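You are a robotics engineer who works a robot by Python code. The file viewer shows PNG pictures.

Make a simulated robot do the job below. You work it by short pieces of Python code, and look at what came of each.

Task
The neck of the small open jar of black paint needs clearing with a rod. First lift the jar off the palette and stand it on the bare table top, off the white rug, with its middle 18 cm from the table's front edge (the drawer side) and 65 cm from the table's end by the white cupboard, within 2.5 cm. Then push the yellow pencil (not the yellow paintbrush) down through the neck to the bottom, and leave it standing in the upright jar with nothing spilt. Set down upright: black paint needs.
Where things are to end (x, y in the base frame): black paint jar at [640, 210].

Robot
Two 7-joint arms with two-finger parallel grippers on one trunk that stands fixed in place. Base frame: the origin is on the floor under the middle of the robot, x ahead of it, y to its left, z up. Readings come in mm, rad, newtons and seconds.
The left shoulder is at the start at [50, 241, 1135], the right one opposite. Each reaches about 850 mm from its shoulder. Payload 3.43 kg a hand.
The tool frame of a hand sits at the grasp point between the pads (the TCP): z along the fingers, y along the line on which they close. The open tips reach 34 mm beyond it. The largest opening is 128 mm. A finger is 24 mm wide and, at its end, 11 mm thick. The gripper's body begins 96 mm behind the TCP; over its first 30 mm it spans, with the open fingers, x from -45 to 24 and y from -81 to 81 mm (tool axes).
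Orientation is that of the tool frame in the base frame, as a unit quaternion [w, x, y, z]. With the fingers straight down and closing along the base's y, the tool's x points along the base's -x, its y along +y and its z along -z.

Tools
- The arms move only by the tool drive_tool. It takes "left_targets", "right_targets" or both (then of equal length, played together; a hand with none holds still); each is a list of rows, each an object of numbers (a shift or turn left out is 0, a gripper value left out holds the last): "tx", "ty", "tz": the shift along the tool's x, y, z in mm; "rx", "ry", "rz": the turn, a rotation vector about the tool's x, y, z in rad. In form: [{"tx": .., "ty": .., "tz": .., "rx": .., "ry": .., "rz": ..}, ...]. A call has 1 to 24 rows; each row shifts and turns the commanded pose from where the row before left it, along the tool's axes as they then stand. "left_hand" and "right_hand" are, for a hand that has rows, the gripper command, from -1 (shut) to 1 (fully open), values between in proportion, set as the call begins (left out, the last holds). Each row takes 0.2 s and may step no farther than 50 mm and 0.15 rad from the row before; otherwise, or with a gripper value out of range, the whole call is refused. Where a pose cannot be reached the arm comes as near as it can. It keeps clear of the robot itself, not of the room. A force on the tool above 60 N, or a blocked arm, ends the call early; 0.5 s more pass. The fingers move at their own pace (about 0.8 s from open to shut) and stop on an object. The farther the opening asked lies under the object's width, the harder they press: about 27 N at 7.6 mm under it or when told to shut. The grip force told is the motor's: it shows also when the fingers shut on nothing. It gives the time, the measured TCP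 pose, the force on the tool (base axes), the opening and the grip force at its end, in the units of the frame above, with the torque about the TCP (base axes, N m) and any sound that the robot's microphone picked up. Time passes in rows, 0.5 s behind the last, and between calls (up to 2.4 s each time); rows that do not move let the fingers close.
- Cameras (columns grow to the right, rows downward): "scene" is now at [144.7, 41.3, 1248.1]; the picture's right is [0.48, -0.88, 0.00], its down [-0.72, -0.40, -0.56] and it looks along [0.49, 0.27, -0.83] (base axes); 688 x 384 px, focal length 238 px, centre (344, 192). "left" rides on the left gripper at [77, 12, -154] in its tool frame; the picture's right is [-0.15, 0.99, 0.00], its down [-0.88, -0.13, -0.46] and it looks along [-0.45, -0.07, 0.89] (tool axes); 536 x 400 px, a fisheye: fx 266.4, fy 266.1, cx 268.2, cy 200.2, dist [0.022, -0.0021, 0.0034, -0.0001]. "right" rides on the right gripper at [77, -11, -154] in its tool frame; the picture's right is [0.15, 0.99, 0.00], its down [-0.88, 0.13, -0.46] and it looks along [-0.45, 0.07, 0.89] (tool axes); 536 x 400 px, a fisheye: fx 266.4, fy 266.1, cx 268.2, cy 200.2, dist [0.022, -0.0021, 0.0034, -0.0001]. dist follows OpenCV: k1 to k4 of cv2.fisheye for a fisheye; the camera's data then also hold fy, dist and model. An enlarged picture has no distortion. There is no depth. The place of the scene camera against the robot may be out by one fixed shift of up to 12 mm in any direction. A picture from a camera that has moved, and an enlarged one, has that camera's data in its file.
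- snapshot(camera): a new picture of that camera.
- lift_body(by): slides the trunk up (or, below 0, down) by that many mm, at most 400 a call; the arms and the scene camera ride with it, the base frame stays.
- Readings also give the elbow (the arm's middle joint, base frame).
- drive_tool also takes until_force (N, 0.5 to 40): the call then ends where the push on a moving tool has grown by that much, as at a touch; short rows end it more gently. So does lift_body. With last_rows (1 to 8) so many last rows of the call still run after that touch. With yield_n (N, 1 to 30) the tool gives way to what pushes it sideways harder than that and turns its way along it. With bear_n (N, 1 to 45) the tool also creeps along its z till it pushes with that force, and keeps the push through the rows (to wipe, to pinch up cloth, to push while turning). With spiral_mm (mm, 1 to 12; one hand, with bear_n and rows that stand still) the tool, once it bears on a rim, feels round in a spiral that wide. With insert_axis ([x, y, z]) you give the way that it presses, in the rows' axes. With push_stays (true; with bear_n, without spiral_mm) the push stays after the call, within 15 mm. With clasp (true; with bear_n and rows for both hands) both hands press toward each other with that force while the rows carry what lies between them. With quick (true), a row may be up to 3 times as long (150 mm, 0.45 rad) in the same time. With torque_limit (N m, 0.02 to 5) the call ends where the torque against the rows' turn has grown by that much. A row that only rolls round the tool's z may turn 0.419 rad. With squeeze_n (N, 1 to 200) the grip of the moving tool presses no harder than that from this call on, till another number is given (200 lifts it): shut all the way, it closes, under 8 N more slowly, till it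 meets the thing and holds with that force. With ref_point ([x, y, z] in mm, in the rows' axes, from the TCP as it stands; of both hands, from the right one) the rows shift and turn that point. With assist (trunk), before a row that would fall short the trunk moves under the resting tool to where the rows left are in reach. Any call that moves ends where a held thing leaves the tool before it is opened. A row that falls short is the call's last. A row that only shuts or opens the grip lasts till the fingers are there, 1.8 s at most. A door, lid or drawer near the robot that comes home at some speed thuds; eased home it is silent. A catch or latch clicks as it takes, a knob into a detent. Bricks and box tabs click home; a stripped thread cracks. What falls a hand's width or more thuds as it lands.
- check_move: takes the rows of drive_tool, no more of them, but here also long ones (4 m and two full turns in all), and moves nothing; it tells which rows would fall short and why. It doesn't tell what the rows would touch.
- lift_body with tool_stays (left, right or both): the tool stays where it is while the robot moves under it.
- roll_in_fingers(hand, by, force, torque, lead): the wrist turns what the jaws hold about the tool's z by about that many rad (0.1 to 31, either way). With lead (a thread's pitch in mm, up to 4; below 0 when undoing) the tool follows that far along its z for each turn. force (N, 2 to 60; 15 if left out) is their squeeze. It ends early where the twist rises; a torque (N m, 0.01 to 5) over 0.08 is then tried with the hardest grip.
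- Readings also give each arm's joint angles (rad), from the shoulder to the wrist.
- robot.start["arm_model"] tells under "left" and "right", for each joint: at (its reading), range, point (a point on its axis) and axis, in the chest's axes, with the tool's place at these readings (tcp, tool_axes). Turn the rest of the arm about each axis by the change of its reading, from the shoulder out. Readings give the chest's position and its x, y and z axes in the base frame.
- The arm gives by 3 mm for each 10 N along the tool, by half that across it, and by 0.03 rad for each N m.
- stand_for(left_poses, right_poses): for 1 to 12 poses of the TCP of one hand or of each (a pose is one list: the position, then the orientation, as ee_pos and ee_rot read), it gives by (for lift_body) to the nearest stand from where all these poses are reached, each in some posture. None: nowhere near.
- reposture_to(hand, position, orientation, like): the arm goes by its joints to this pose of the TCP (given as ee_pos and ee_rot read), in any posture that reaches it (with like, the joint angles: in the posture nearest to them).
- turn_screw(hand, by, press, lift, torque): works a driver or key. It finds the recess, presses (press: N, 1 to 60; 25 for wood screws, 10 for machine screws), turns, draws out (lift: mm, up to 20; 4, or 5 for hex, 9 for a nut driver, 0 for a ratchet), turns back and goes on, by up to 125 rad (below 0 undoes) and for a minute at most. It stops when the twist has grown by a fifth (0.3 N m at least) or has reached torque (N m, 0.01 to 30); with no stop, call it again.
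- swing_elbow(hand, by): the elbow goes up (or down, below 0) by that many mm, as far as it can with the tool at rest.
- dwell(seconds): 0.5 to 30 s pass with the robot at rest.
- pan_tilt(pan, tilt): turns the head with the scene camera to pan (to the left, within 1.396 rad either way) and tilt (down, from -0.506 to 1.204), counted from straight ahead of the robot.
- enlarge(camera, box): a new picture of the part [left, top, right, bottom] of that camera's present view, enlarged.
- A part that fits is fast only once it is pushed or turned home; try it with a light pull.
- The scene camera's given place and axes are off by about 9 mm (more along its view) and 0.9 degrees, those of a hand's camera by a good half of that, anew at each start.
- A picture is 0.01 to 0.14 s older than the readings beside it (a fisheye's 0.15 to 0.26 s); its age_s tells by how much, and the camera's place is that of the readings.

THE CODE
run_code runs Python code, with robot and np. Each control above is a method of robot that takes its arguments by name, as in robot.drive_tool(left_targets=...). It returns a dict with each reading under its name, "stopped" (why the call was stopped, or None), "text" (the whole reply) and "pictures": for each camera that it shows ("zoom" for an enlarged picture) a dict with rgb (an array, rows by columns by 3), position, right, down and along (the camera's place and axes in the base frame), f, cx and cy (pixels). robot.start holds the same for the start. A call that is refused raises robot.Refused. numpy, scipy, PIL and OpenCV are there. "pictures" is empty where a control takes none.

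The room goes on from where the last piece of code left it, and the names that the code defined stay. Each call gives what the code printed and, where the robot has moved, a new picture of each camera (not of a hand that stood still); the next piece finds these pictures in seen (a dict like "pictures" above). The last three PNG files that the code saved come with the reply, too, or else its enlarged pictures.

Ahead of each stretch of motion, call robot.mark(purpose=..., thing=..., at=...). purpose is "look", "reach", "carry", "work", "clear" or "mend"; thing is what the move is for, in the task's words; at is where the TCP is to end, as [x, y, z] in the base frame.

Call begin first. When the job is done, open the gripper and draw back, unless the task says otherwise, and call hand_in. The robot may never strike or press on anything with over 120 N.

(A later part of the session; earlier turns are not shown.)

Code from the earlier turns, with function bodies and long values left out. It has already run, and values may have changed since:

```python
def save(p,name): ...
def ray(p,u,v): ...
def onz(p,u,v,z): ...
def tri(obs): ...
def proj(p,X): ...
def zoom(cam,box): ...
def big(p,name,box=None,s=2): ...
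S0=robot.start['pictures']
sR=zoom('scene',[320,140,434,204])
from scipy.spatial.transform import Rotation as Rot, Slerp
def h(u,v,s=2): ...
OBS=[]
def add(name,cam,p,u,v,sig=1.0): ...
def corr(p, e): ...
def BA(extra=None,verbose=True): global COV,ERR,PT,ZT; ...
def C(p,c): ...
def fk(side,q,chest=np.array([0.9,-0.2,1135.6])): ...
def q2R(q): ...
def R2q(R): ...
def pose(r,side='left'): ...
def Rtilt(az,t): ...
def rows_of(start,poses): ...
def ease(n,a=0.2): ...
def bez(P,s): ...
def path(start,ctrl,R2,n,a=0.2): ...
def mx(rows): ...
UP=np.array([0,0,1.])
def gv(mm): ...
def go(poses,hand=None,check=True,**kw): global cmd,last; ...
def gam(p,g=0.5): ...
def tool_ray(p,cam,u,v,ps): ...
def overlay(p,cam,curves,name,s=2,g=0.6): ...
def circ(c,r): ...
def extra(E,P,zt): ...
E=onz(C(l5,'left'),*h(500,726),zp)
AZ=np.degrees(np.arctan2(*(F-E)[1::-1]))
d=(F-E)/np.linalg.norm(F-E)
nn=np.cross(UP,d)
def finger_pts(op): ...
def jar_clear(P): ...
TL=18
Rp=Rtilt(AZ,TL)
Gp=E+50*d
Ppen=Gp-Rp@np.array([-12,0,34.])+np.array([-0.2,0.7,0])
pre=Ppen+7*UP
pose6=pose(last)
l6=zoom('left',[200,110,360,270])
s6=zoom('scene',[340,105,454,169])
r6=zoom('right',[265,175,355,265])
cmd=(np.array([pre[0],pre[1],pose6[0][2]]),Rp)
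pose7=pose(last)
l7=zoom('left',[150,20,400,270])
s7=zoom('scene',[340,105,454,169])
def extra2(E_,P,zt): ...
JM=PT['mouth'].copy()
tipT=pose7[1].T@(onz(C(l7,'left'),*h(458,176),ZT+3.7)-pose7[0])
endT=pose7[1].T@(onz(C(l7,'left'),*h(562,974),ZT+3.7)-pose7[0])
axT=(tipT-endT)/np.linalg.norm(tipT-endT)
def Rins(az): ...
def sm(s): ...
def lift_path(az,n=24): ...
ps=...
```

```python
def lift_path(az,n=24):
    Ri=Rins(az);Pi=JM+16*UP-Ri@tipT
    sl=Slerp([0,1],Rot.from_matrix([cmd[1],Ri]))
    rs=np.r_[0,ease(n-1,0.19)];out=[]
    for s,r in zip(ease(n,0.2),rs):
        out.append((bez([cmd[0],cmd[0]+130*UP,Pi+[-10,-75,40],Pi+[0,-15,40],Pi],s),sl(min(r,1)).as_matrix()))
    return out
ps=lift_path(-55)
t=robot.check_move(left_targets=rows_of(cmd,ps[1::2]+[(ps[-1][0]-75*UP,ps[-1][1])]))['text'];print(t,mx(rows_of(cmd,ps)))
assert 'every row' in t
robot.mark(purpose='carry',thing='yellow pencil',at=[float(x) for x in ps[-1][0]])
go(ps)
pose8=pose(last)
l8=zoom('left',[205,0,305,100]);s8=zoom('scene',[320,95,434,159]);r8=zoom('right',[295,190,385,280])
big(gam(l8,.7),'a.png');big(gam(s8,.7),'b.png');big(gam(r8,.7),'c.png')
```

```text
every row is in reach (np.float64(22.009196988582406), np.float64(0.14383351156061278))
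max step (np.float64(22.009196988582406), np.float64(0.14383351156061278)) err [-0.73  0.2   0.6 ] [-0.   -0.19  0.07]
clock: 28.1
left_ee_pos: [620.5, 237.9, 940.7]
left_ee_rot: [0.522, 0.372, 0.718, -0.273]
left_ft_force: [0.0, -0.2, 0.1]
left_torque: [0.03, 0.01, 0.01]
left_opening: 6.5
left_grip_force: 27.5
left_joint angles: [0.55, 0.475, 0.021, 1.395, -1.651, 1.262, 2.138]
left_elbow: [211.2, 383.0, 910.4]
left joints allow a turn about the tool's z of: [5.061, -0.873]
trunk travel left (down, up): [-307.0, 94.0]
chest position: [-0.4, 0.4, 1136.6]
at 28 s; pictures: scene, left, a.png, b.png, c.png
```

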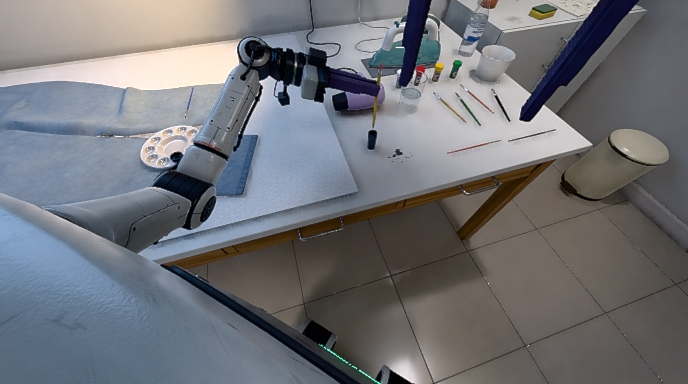

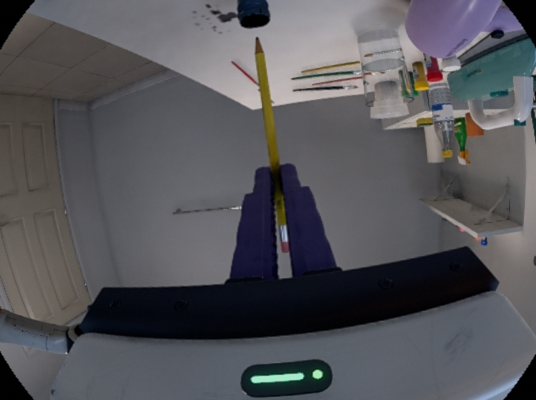

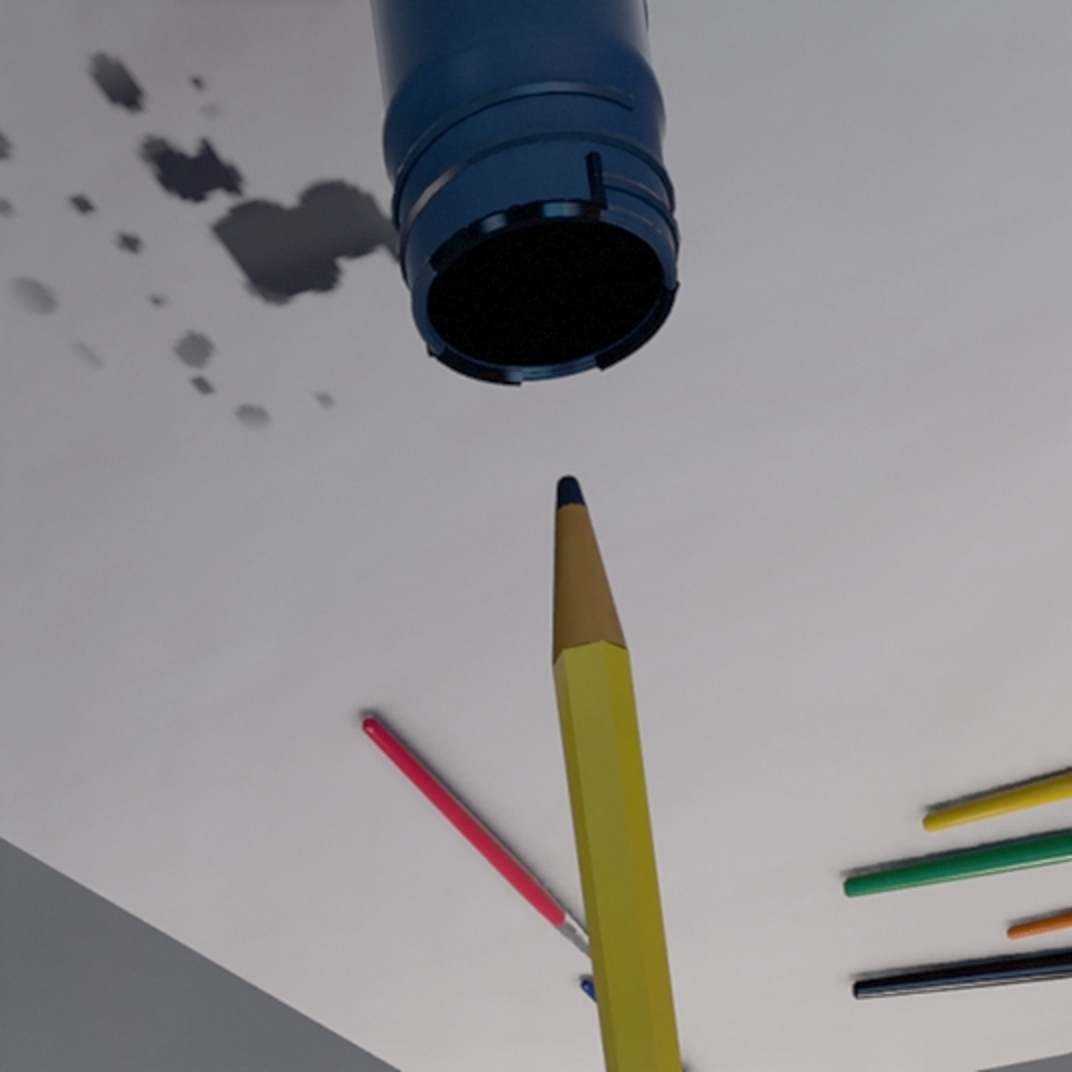

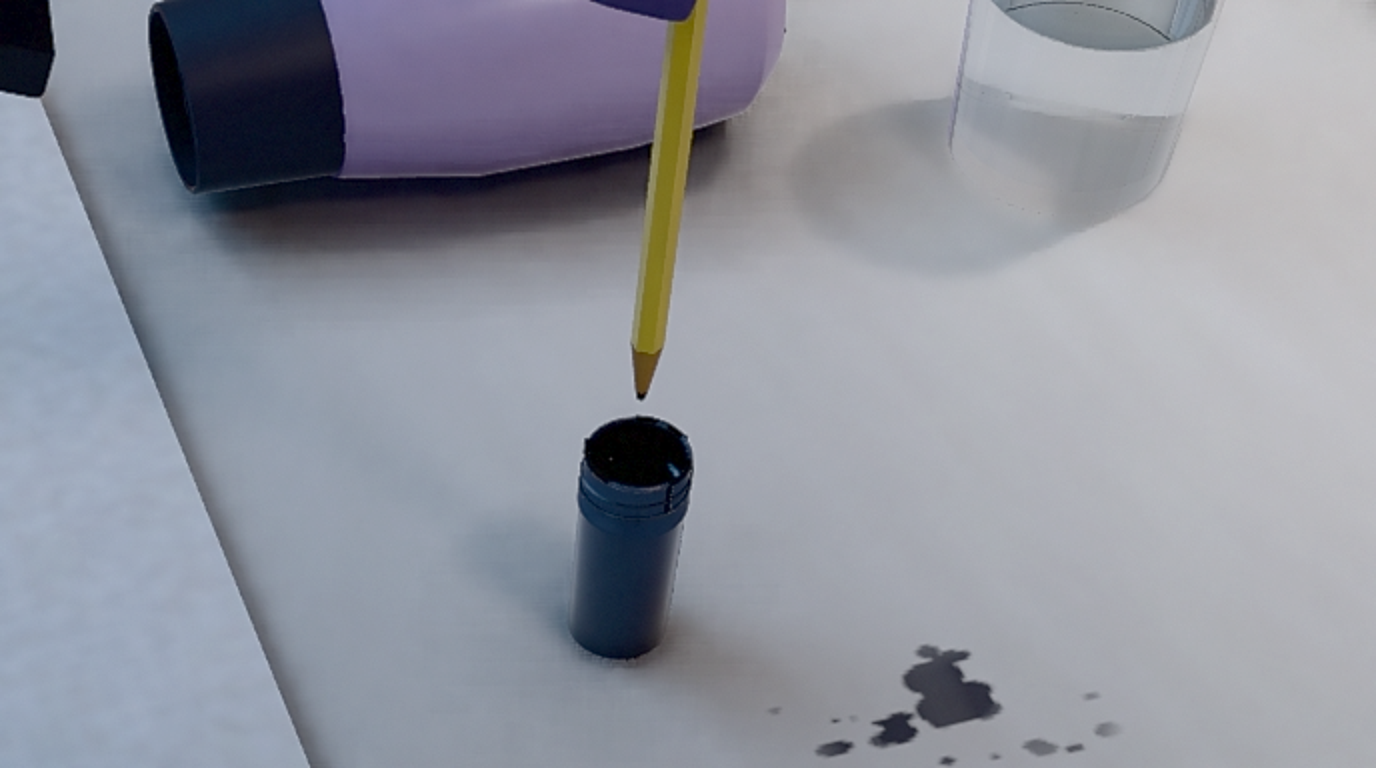

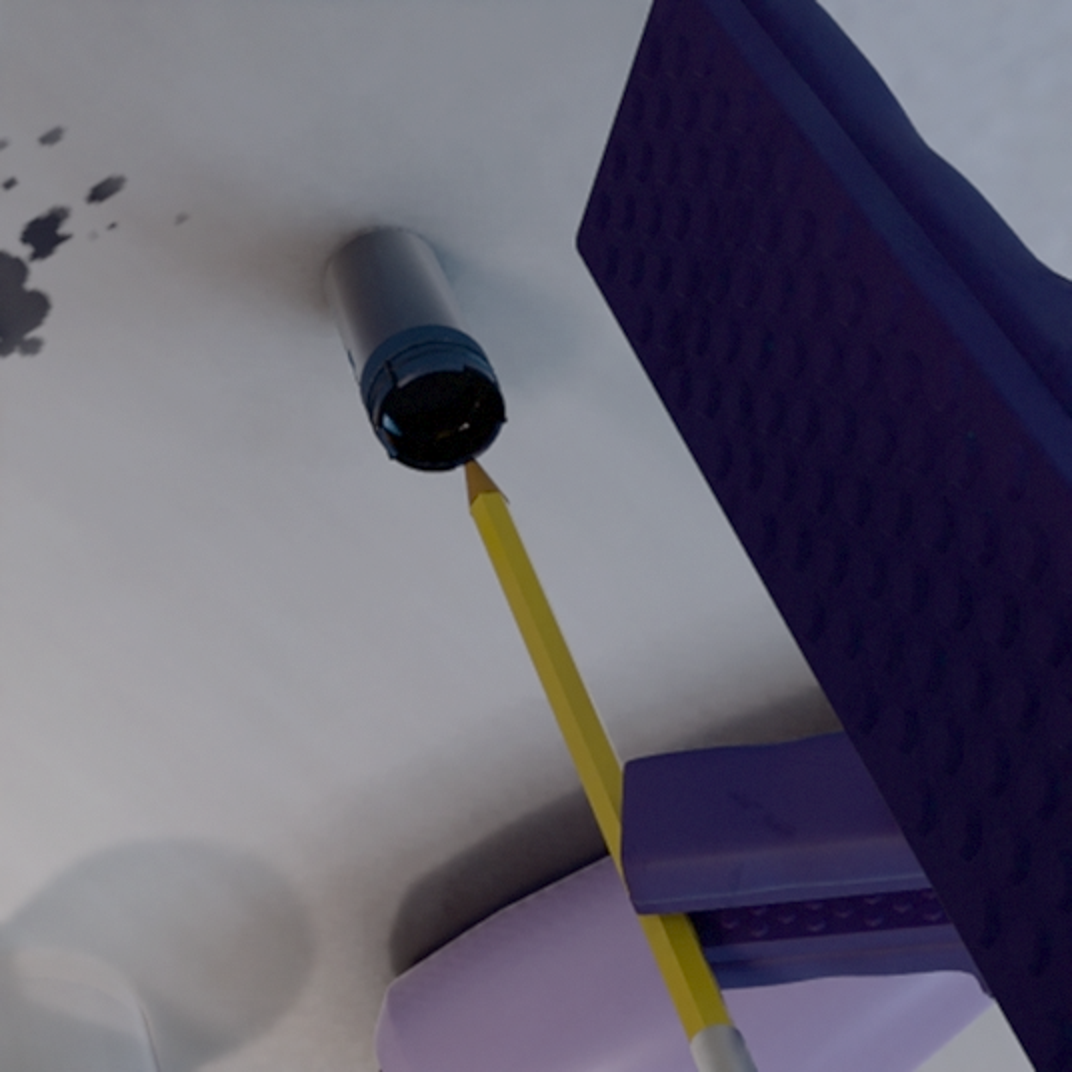

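```python
tp=tri([(C(l8,'left'),*h(567,476)),(C(s8,'scene'),*h(641,400))]);mo=tri([(C(l8,'left'),*h(545,292)),(C(s8,'scene'),*h(638,454))])
print(tp,mo,pose8[0]+pose8[1]@tipT)
off=mo[0]-tp[0];off[2]=0;print('off',off);assert np.linalg.norm(off)<4
depth=tp[0][2]-ZT
robot.mark(purpose='work',thing='yellow pencil',at=[float(x) for x in cmd[0]+off-(depth-2)*UP])
steps=[2,4]+[5]*11+[3,2,2,2,2,2,2]
zs=np.cumsum(steps);print(depth,zs)
c8=cmd
go([(cmd[0]+off*min(1,z/11)-z*UP,cmd[1]) for z in zs],until_force=3.0)
pose9=pose(last);print('tip',pose9[0]+pose9[1]@tipT)
l9=zoom('left',[160,10,380,230]);s9=zoom('scene',[290,70,460,165]);r9=zoom('right',[295,190,385,280])
big(gam(l9,.7),'a.png');big(gam(s9,.7),'b.png');big(gam(r9,.7),'c.png')
```

```text
(array([640.4 , 212.  , 811.12]), [0.36132567985896413, 0.36132567985875813]) (array([641.12, 211.33, 794.56]), [0.34152006021551606, 0.34152006021515596]) [638.33 210.79 813.12]
off [ 0.72 -0.68  0.  ]
70.91565164609722 [ 2  6 11 16 21 26 31 36 41 46 51 56 61 64 66 68 70 72 74 76]
max step (np.float64(5.020130905302394), np.float64(0.0)) err [-1.85 -0.93  3.1 ] [-0.33  0.09  0.02]
clock: 32.6
left_ee_pos: [620.1, 236.1, 867.2]
left_ee_rot: [0.521, 0.37, 0.718, -0.276]
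left_ft_force: [-0.8, 0.3, 0.9]
left_torque: [-0.05, 0.01, 0.02]
left_opening: 6.5
left_grip_force: 26.8
left_joint angles: [0.485, 0.419, 0.035, 1.264, -1.634, 1.223, 1.941]
left_elbow: [200.7, 368.6, 895.7]
left joints allow a turn about the tool's z of: [4.887, -1.047]
trunk travel left (down, up): [-307.0, 94.0]
chest position: [-0.5, 0.4, 1136.2]
stopped in row 20 (left hand): the force on the tool changed by as much as was asked; the commanded pose now lies on the row's line, as far along as the tool got
tip [637.3  208.26 739.69]
at 33 s; pictures: scene, left, a.png, b.png, c.png
```

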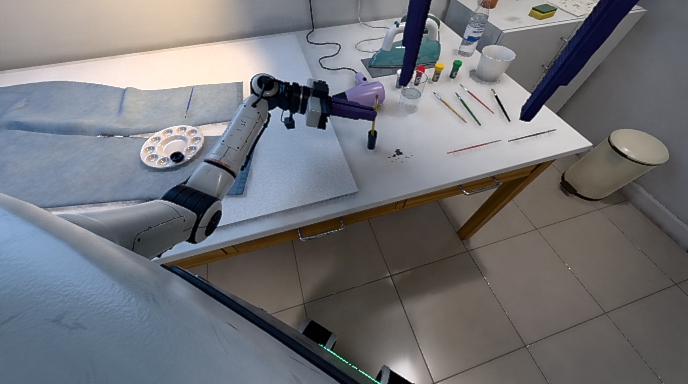

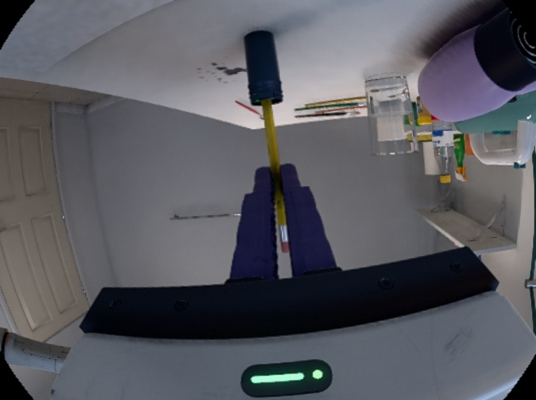

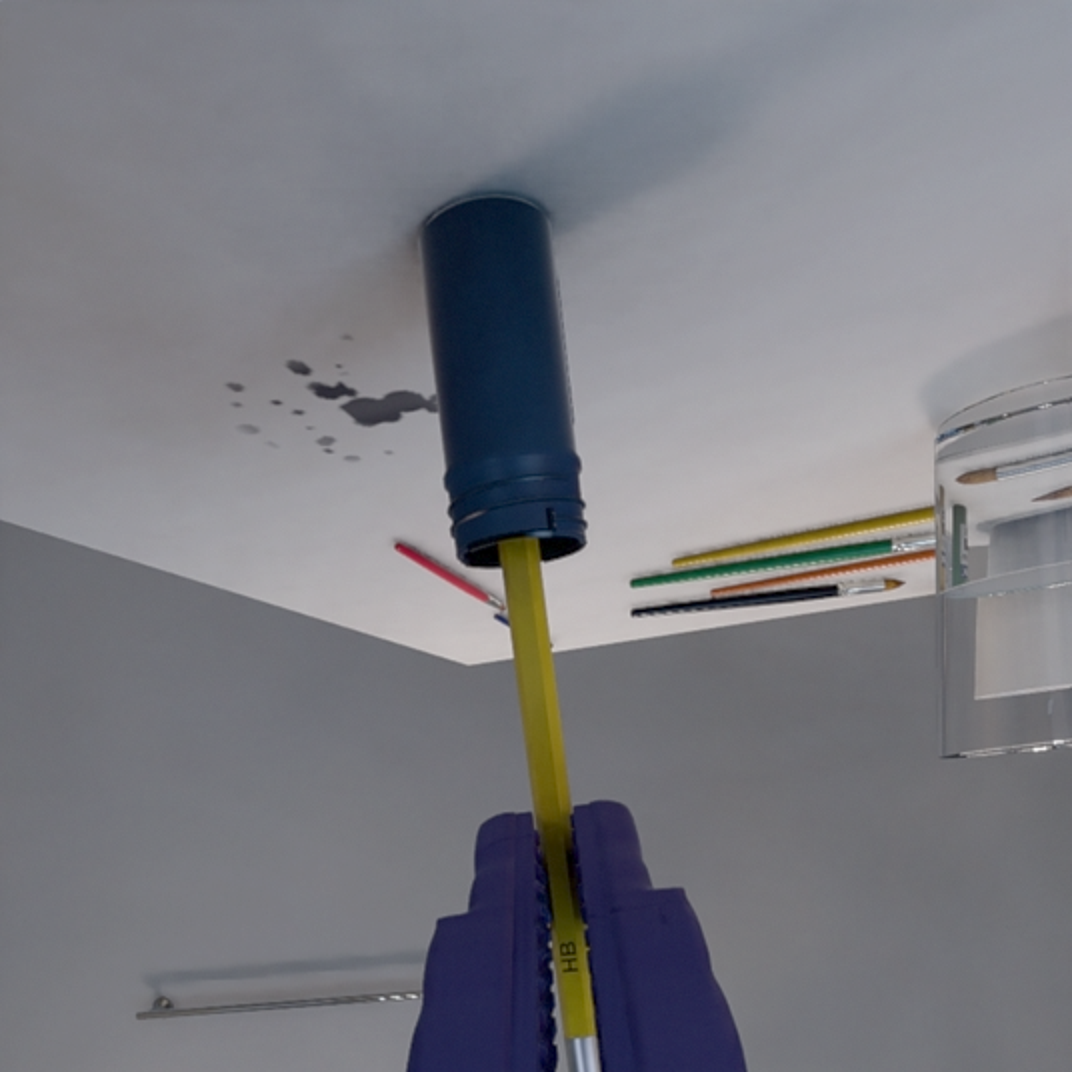

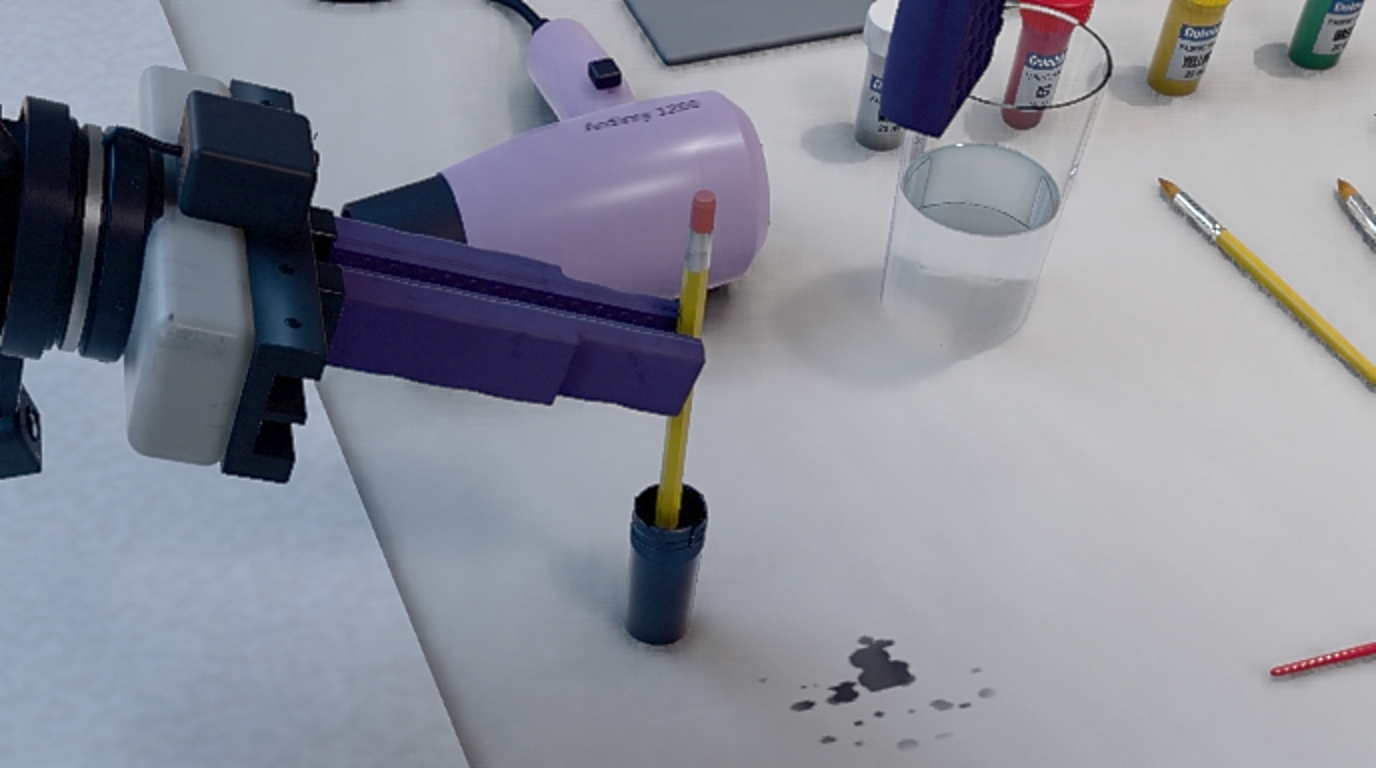

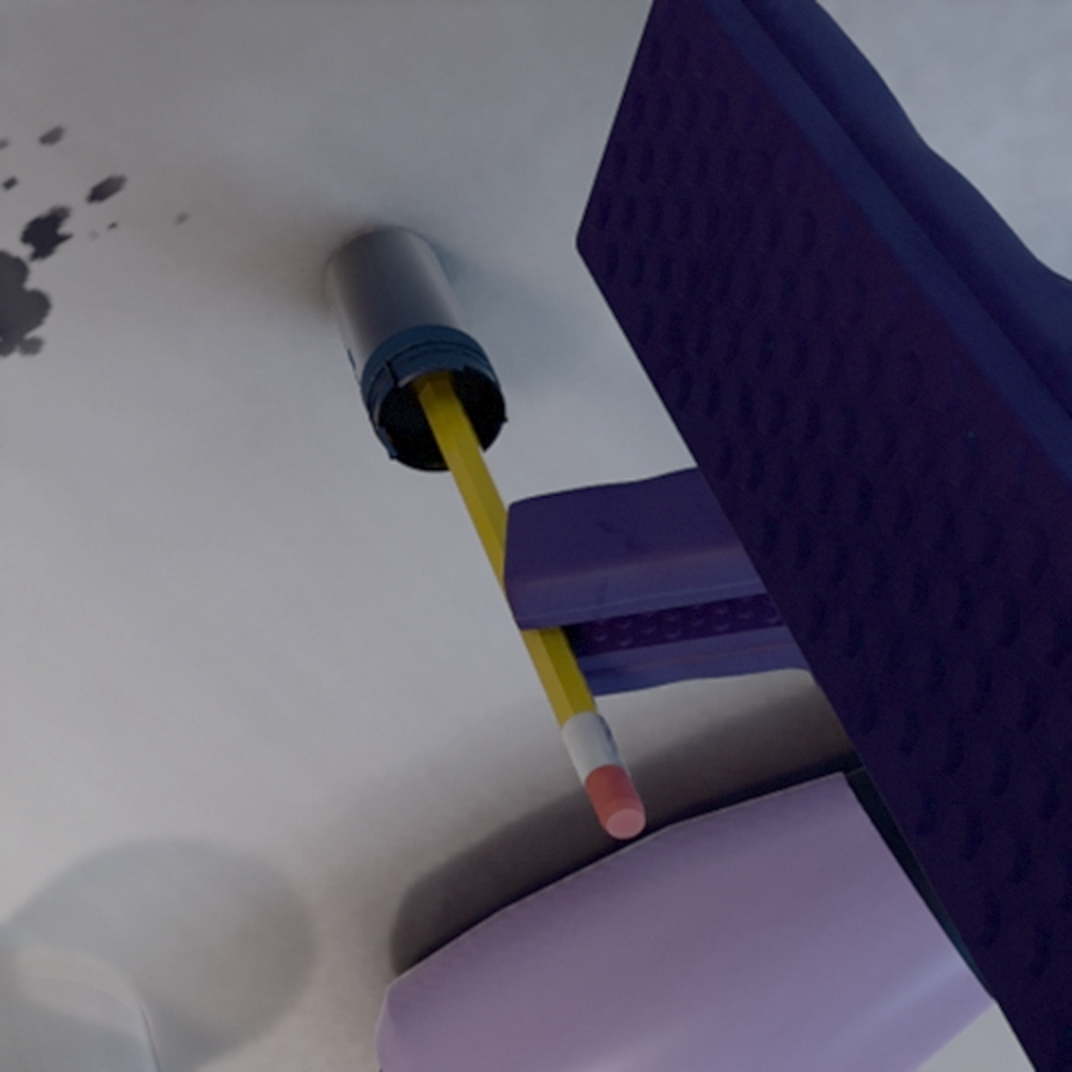

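```python
cmd=(np.array([*(c8[0]+off)[:2],pose9[0][2]]),c8[1])
a=np.array([np.cos(np.radians(-55)),np.sin(np.radians(-55)),0]);axl=np.cross(UP,a)
tipW=cmd[0]+cmd[1]@tipT
ps=[]
for s in ease(4,0.4):
    R=Rot.from_rotvec(axl*np.radians(5.5)*s).as_matrix()@cmd[1];ps.append((tipW-R@tipT,R))
robot.mark(purpose='carry',thing='yellow pencil',at=[float(x) for x in ps[-1][0]])
go(ps)
pose10=pose(last);print('tip',pose10[0]+pose10[1]@tipT)
s10=zoom('scene',[320,92,434,156]);r10=zoom('right',[295,190,385,280])
big(gam(s10,.7),'b.png');big(gam(r10,.7),'c.png')
```

```text
max step (np.float64(4.7383389521137635), np.float64(0.035997415822383055)) err [-3.85 -0.18  0.9 ] [0.05 0.05 0.06]
clock: 33.8
left_ee_pos: [625.2, 226.7, 870.6]
left_ee_rot: [0.485, 0.384, 0.743, -0.255]
left_ft_force: [0.9, -0.1, 1.9]
left_torque: [-0.02, -0.01, -0.01]
left_opening: 6.5
left_grip_force: 27.4
left_joint angles: [0.532, 0.438, -0.038, 1.295, -1.728, 1.225, 2.056]
left_elbow: [209.5, 370.9, 907.6]
left joints allow a turn about the tool's z of: [5.061, -1.396]
trunk travel left (down, up): [-307.0, 94.0]
chest position: [-0.4, 0.4, 1136.3]
tip [635.38 209.86 740.44]
at 34 s; pictures: scene, left, b.png, c.png
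```

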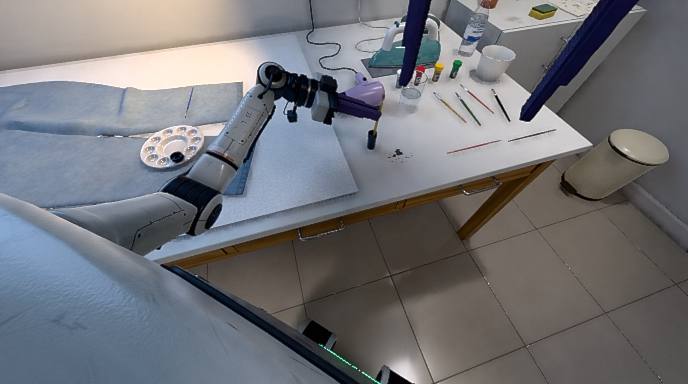

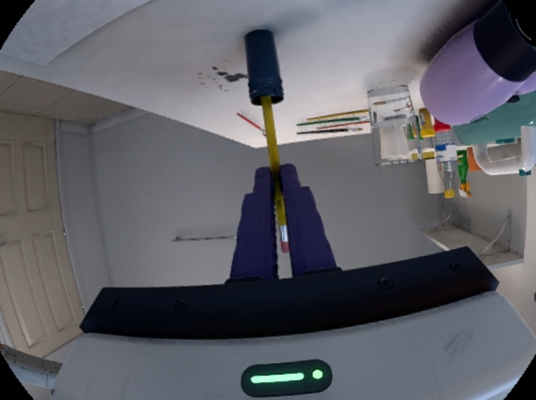

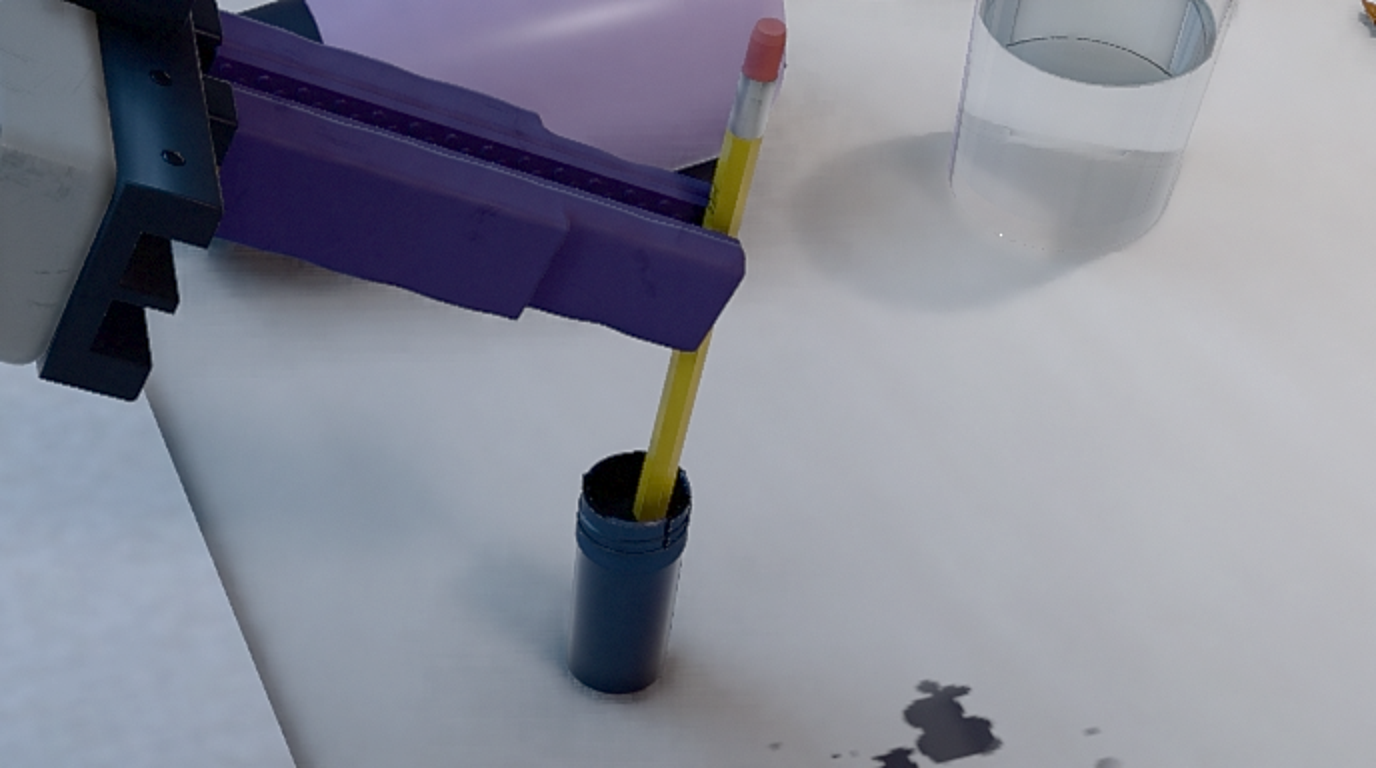

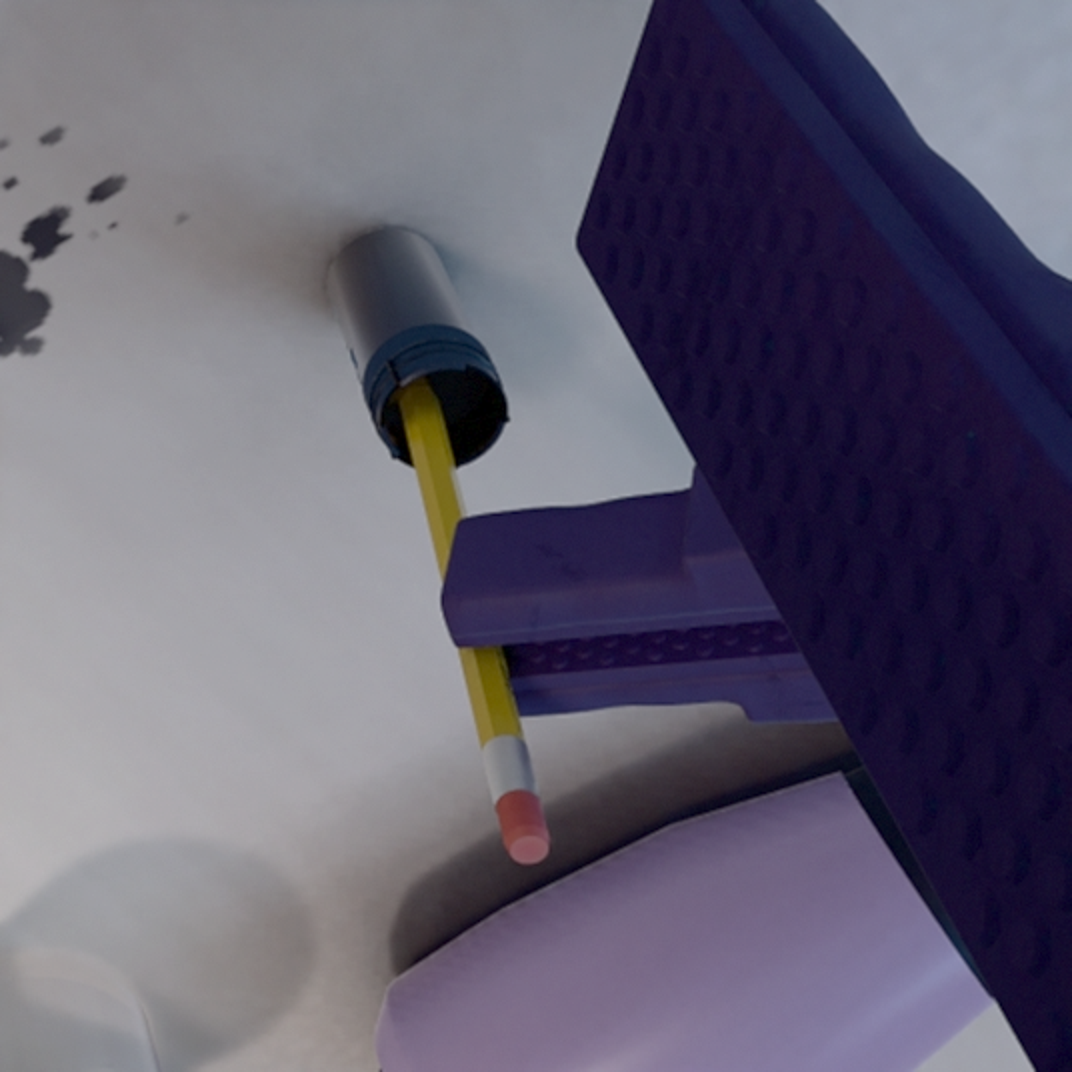

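```python
Pback=cmd[0]-85*cmd[1][:,2]+45*UP
robot.mark(purpose='clear',thing='yellow pencil',at=[float(x) for x in Pback])
go([cmd],hand=gv(55),check=False)
s11=zoom('scene',[320,92,434,156]);r11=zoom('right',[285,190,375,280])
big(gam(s11,.7),'b.png');big(gam(r11,.7),'c.png')
```

```text
max step (np.float64(0.0), np.float64(0.0)) err [-3.95 -0.18  0.6 ] [0.05 0.05 0.06]
clock: 34.5
left_ee_pos: [625.1, 226.7, 870.3]
left_ee_rot: [0.485, 0.384, 0.743, -0.255]
left_ft_force: [0.0, 0.4, 0.4]
left_mean force: [0.05, -0.59, -0.06]
left_torque: [-0.03, -0.01, 0.03]
left_opening: 54.4
left_grip_force: 0.1
left_joint angles: [0.532, 0.438, -0.04, 1.295, -1.728, 1.223, 2.056]
left_elbow: [209.5, 370.9, 907.6]
left joints allow a turn about the tool's z of: [5.061, -1.396]
trunk travel left (down, up): [-307.0, 94.0]
chest position: [-0.4, 0.4, 1136.3]
at 35 s; pictures: scene, left, b.png, c.png
```

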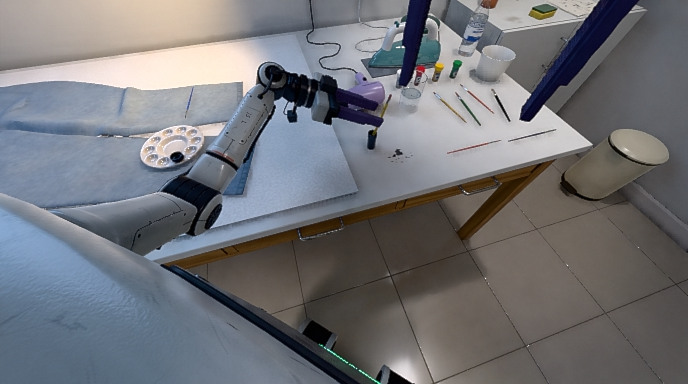

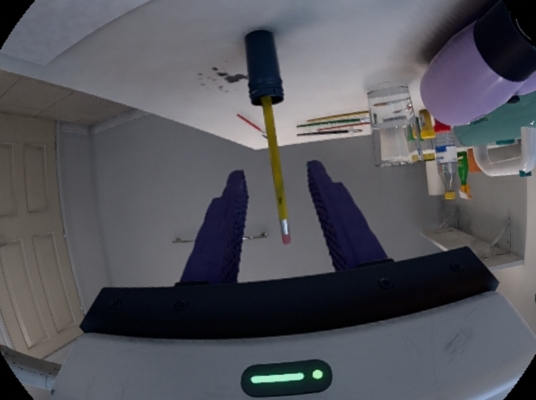

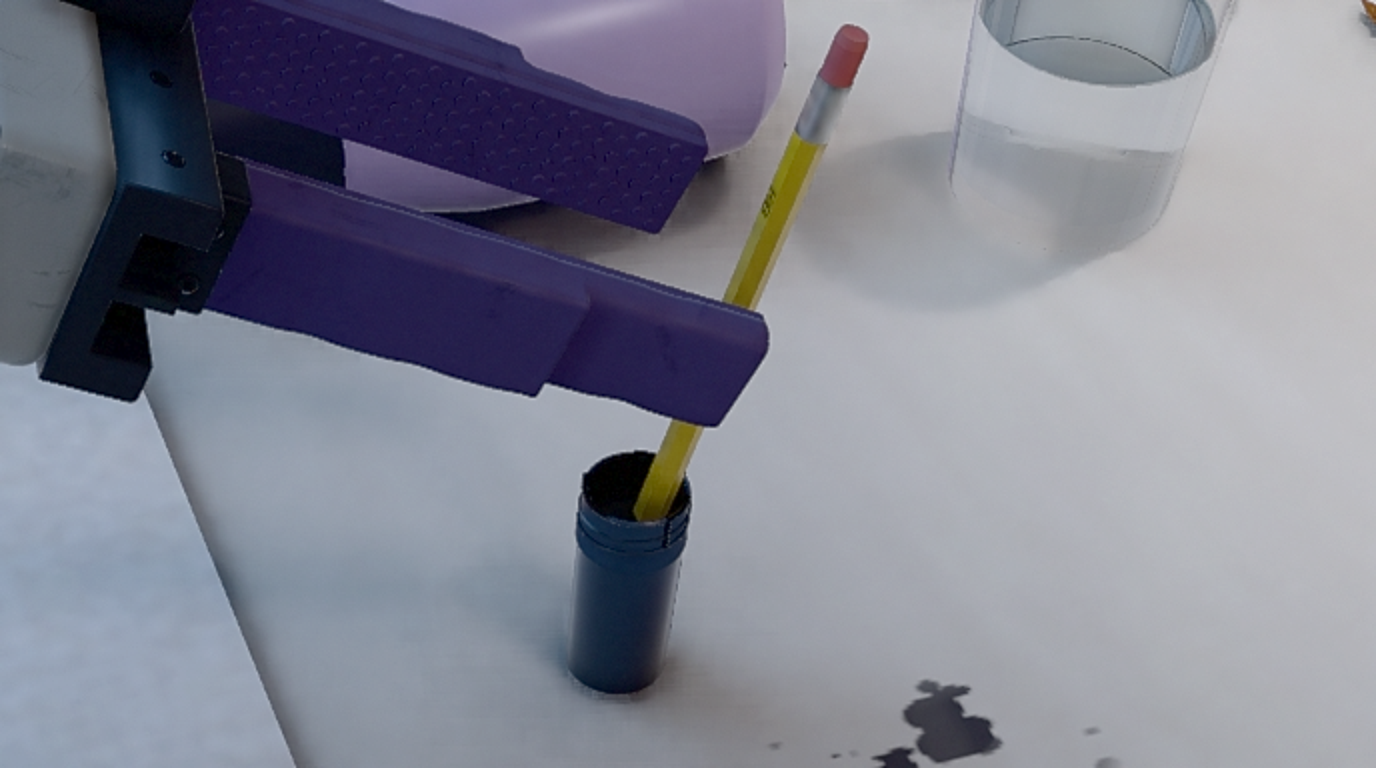

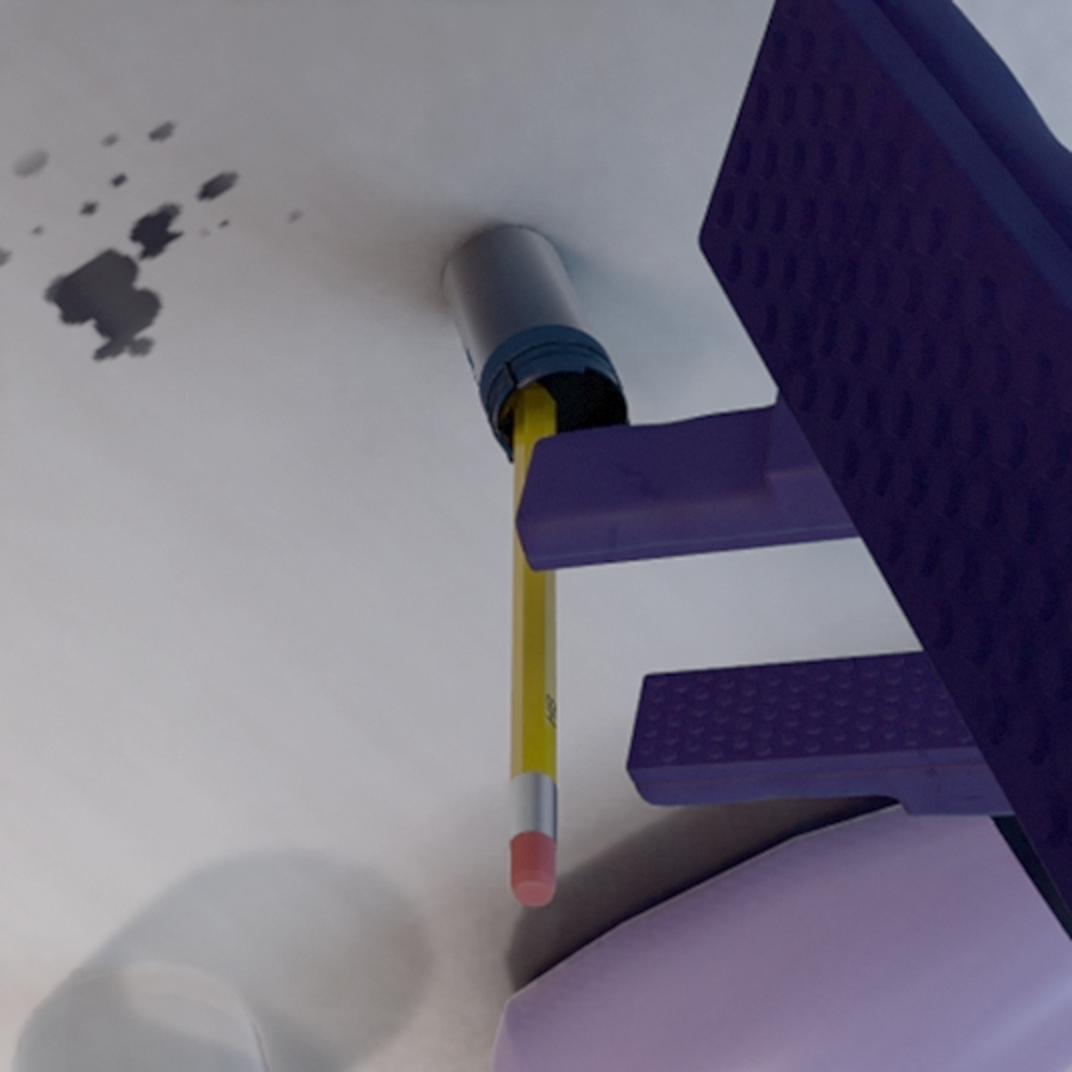

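```python
Pback=cmd[0]-115*cmd[1][:,2]+50*UP
robot.mark(purpose='clear',thing='yellow pencil',at=[float(x) for x in Pback])
go(path(cmd,[cmd[0]-60*cmd[1][:,2],Pback],cmd[1],7,a=0.35),hand=1)
s12=zoom('scene',[320,92,434,156]);r12=zoom('right',[285,190,375,280]);s13=zoom('scene',[120,100,230,185])
overlay(s12,'scene',[circ([640,210,ZT],25)],'a.png',g=.7);big(gam(r12,.7),'b.png');save(s13,'c.png')
```

```text
max step (np.float64(31.12999182800012), np.float64(2.2944841770696096e-16)) err [-0.63  0.58  0.81] [0.21 0.15 0.13]
clock: 36.4
left_ee_pos: [568.1, 314.0, 966.3]
left_ee_rot: [0.484, 0.384, 0.744, -0.254]
left_ft_force: [0.5, -0.9, 0.3]
left_torque: [0.01, 0.03, 0.01]
left_opening: 127.4
left_grip_force: 0.0
left_joint angles: [0.478, 0.663, 0.14, 1.508, -1.569, 1.424, 2.224]
left_elbow: [180.4, 433.6, 932.0]
left joints allow a turn about the tool's z of: [5.061, -0.698]
trunk travel left (down, up): [-307.0, 94.0]
chest position: [0.2, -0.6, 1135.7]
at 36 s; pictures: scene, left, a.png, b.png, c.png
```

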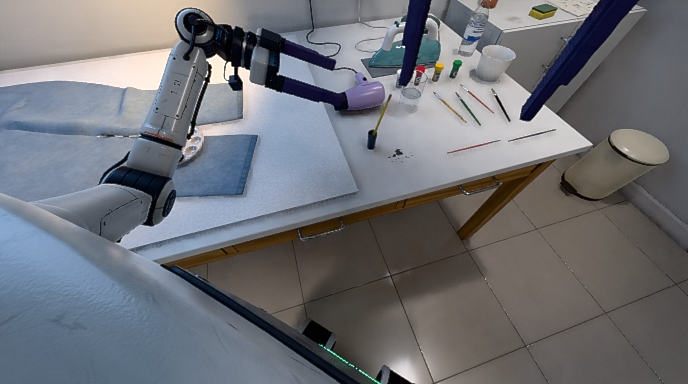

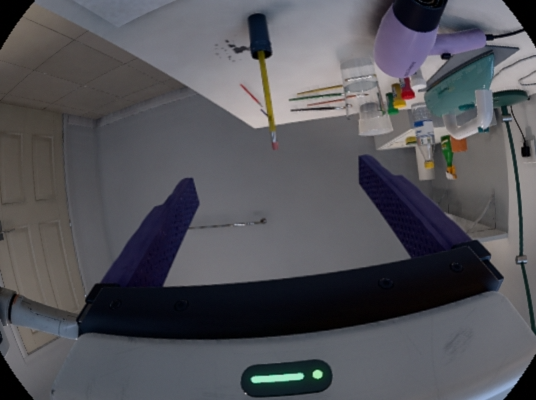

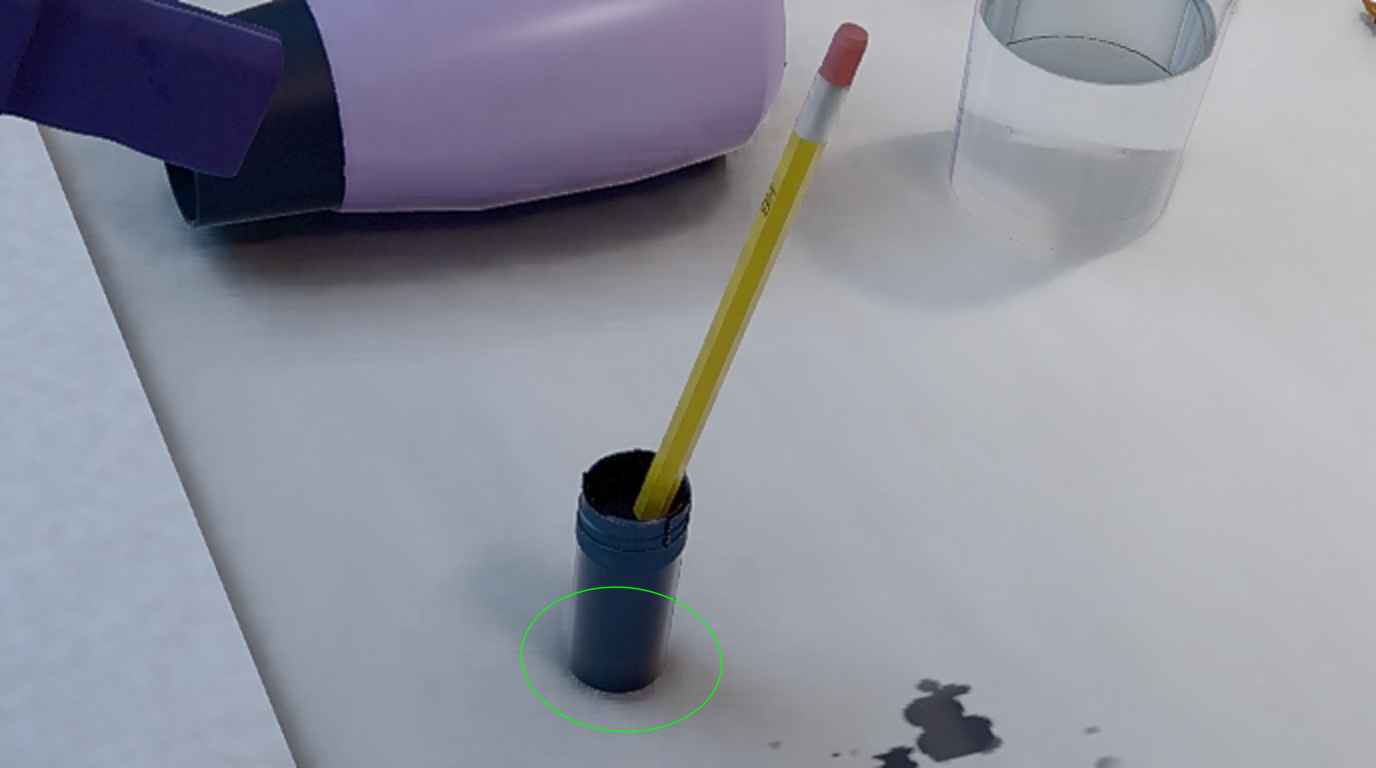

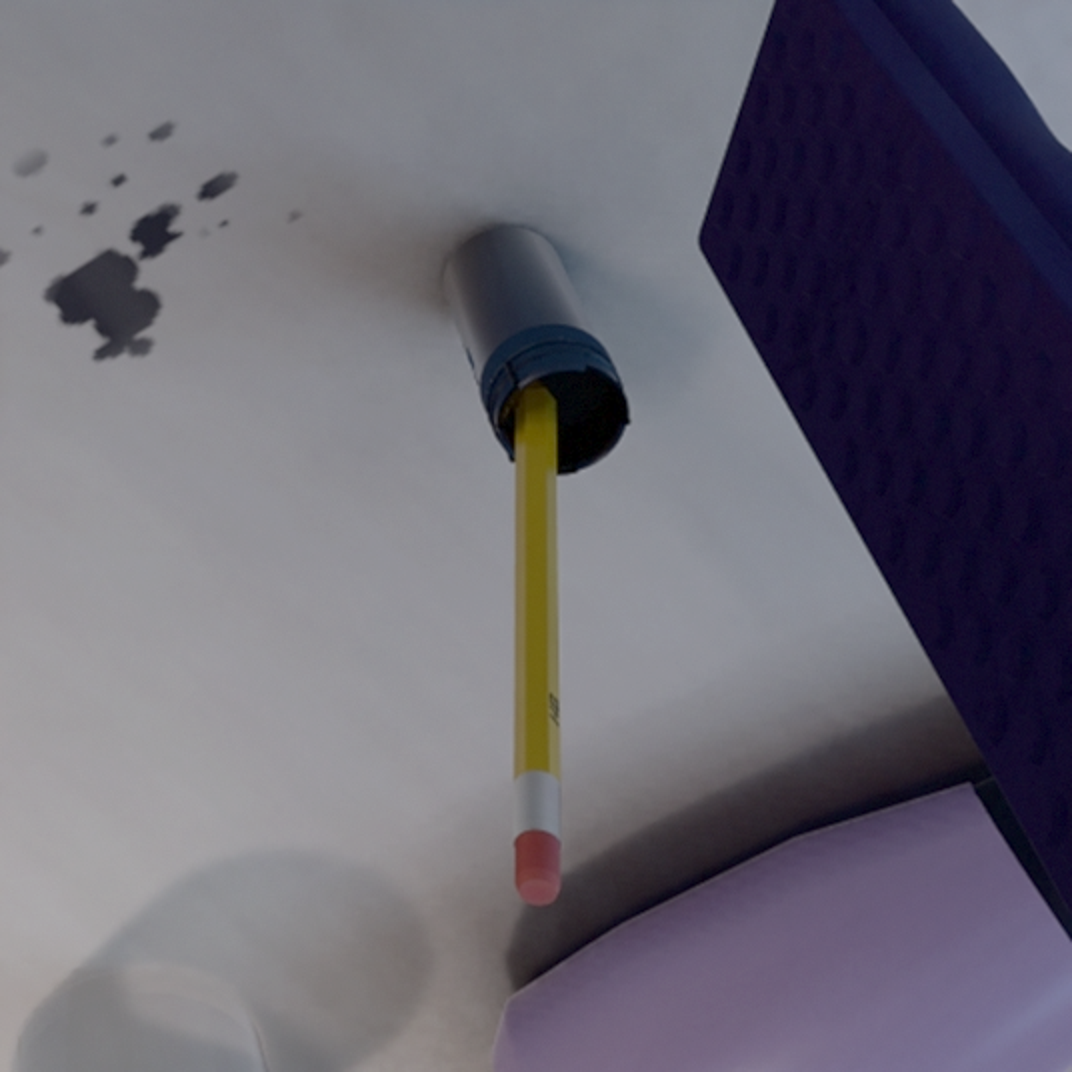

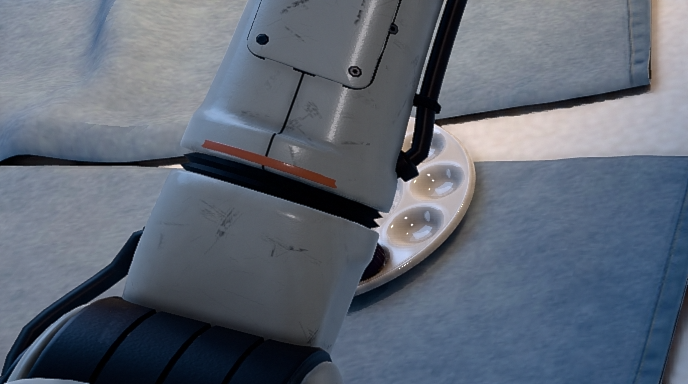

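```python
er=tri([(C(s12,'scene'),*h(852,33)),(C(r12,'right'),*h(539,890)),(C(seen['left'],'left'),275,148.5)])
m=onz(C(s12,'scene'),*h(636,486),JM[2])
rim=m+6.5*a;ax=(rim-er[0])/np.linalg.norm(rim-er[0])
print('eraser',er,'mouth',m,'tip',er[0]+175*ax,'lean',np.degrees(np.arccos(-ax[2])))
sc=C(S0['scene'],'scene');cor=onz(sc,*h(1186,287),ZT);e1=onz(C(sR,'scene'),*h(590,762),ZT)
u=(e1-cor)/np.linalg.norm(e1-cor);v=np.array([u[1],-u[0],0]);print('from end',(m-cor)@u,'from front',(m-cor)@v)
```

```text
eraser (array([659.56, 184.86, 910.39]), [0.12422467030483456, 0.04245781199761436, 0.10869173455148728]) mouth [639.   211.29 796.46] tip [634.4  216.41 740.11] lean 13.331119055072275
from end 644.3331625355369 from front 184.6686741127408
at 36 s; pictures: none, as the robot has not moved
```

Request:
hand_in()

```text
Handed in.
```

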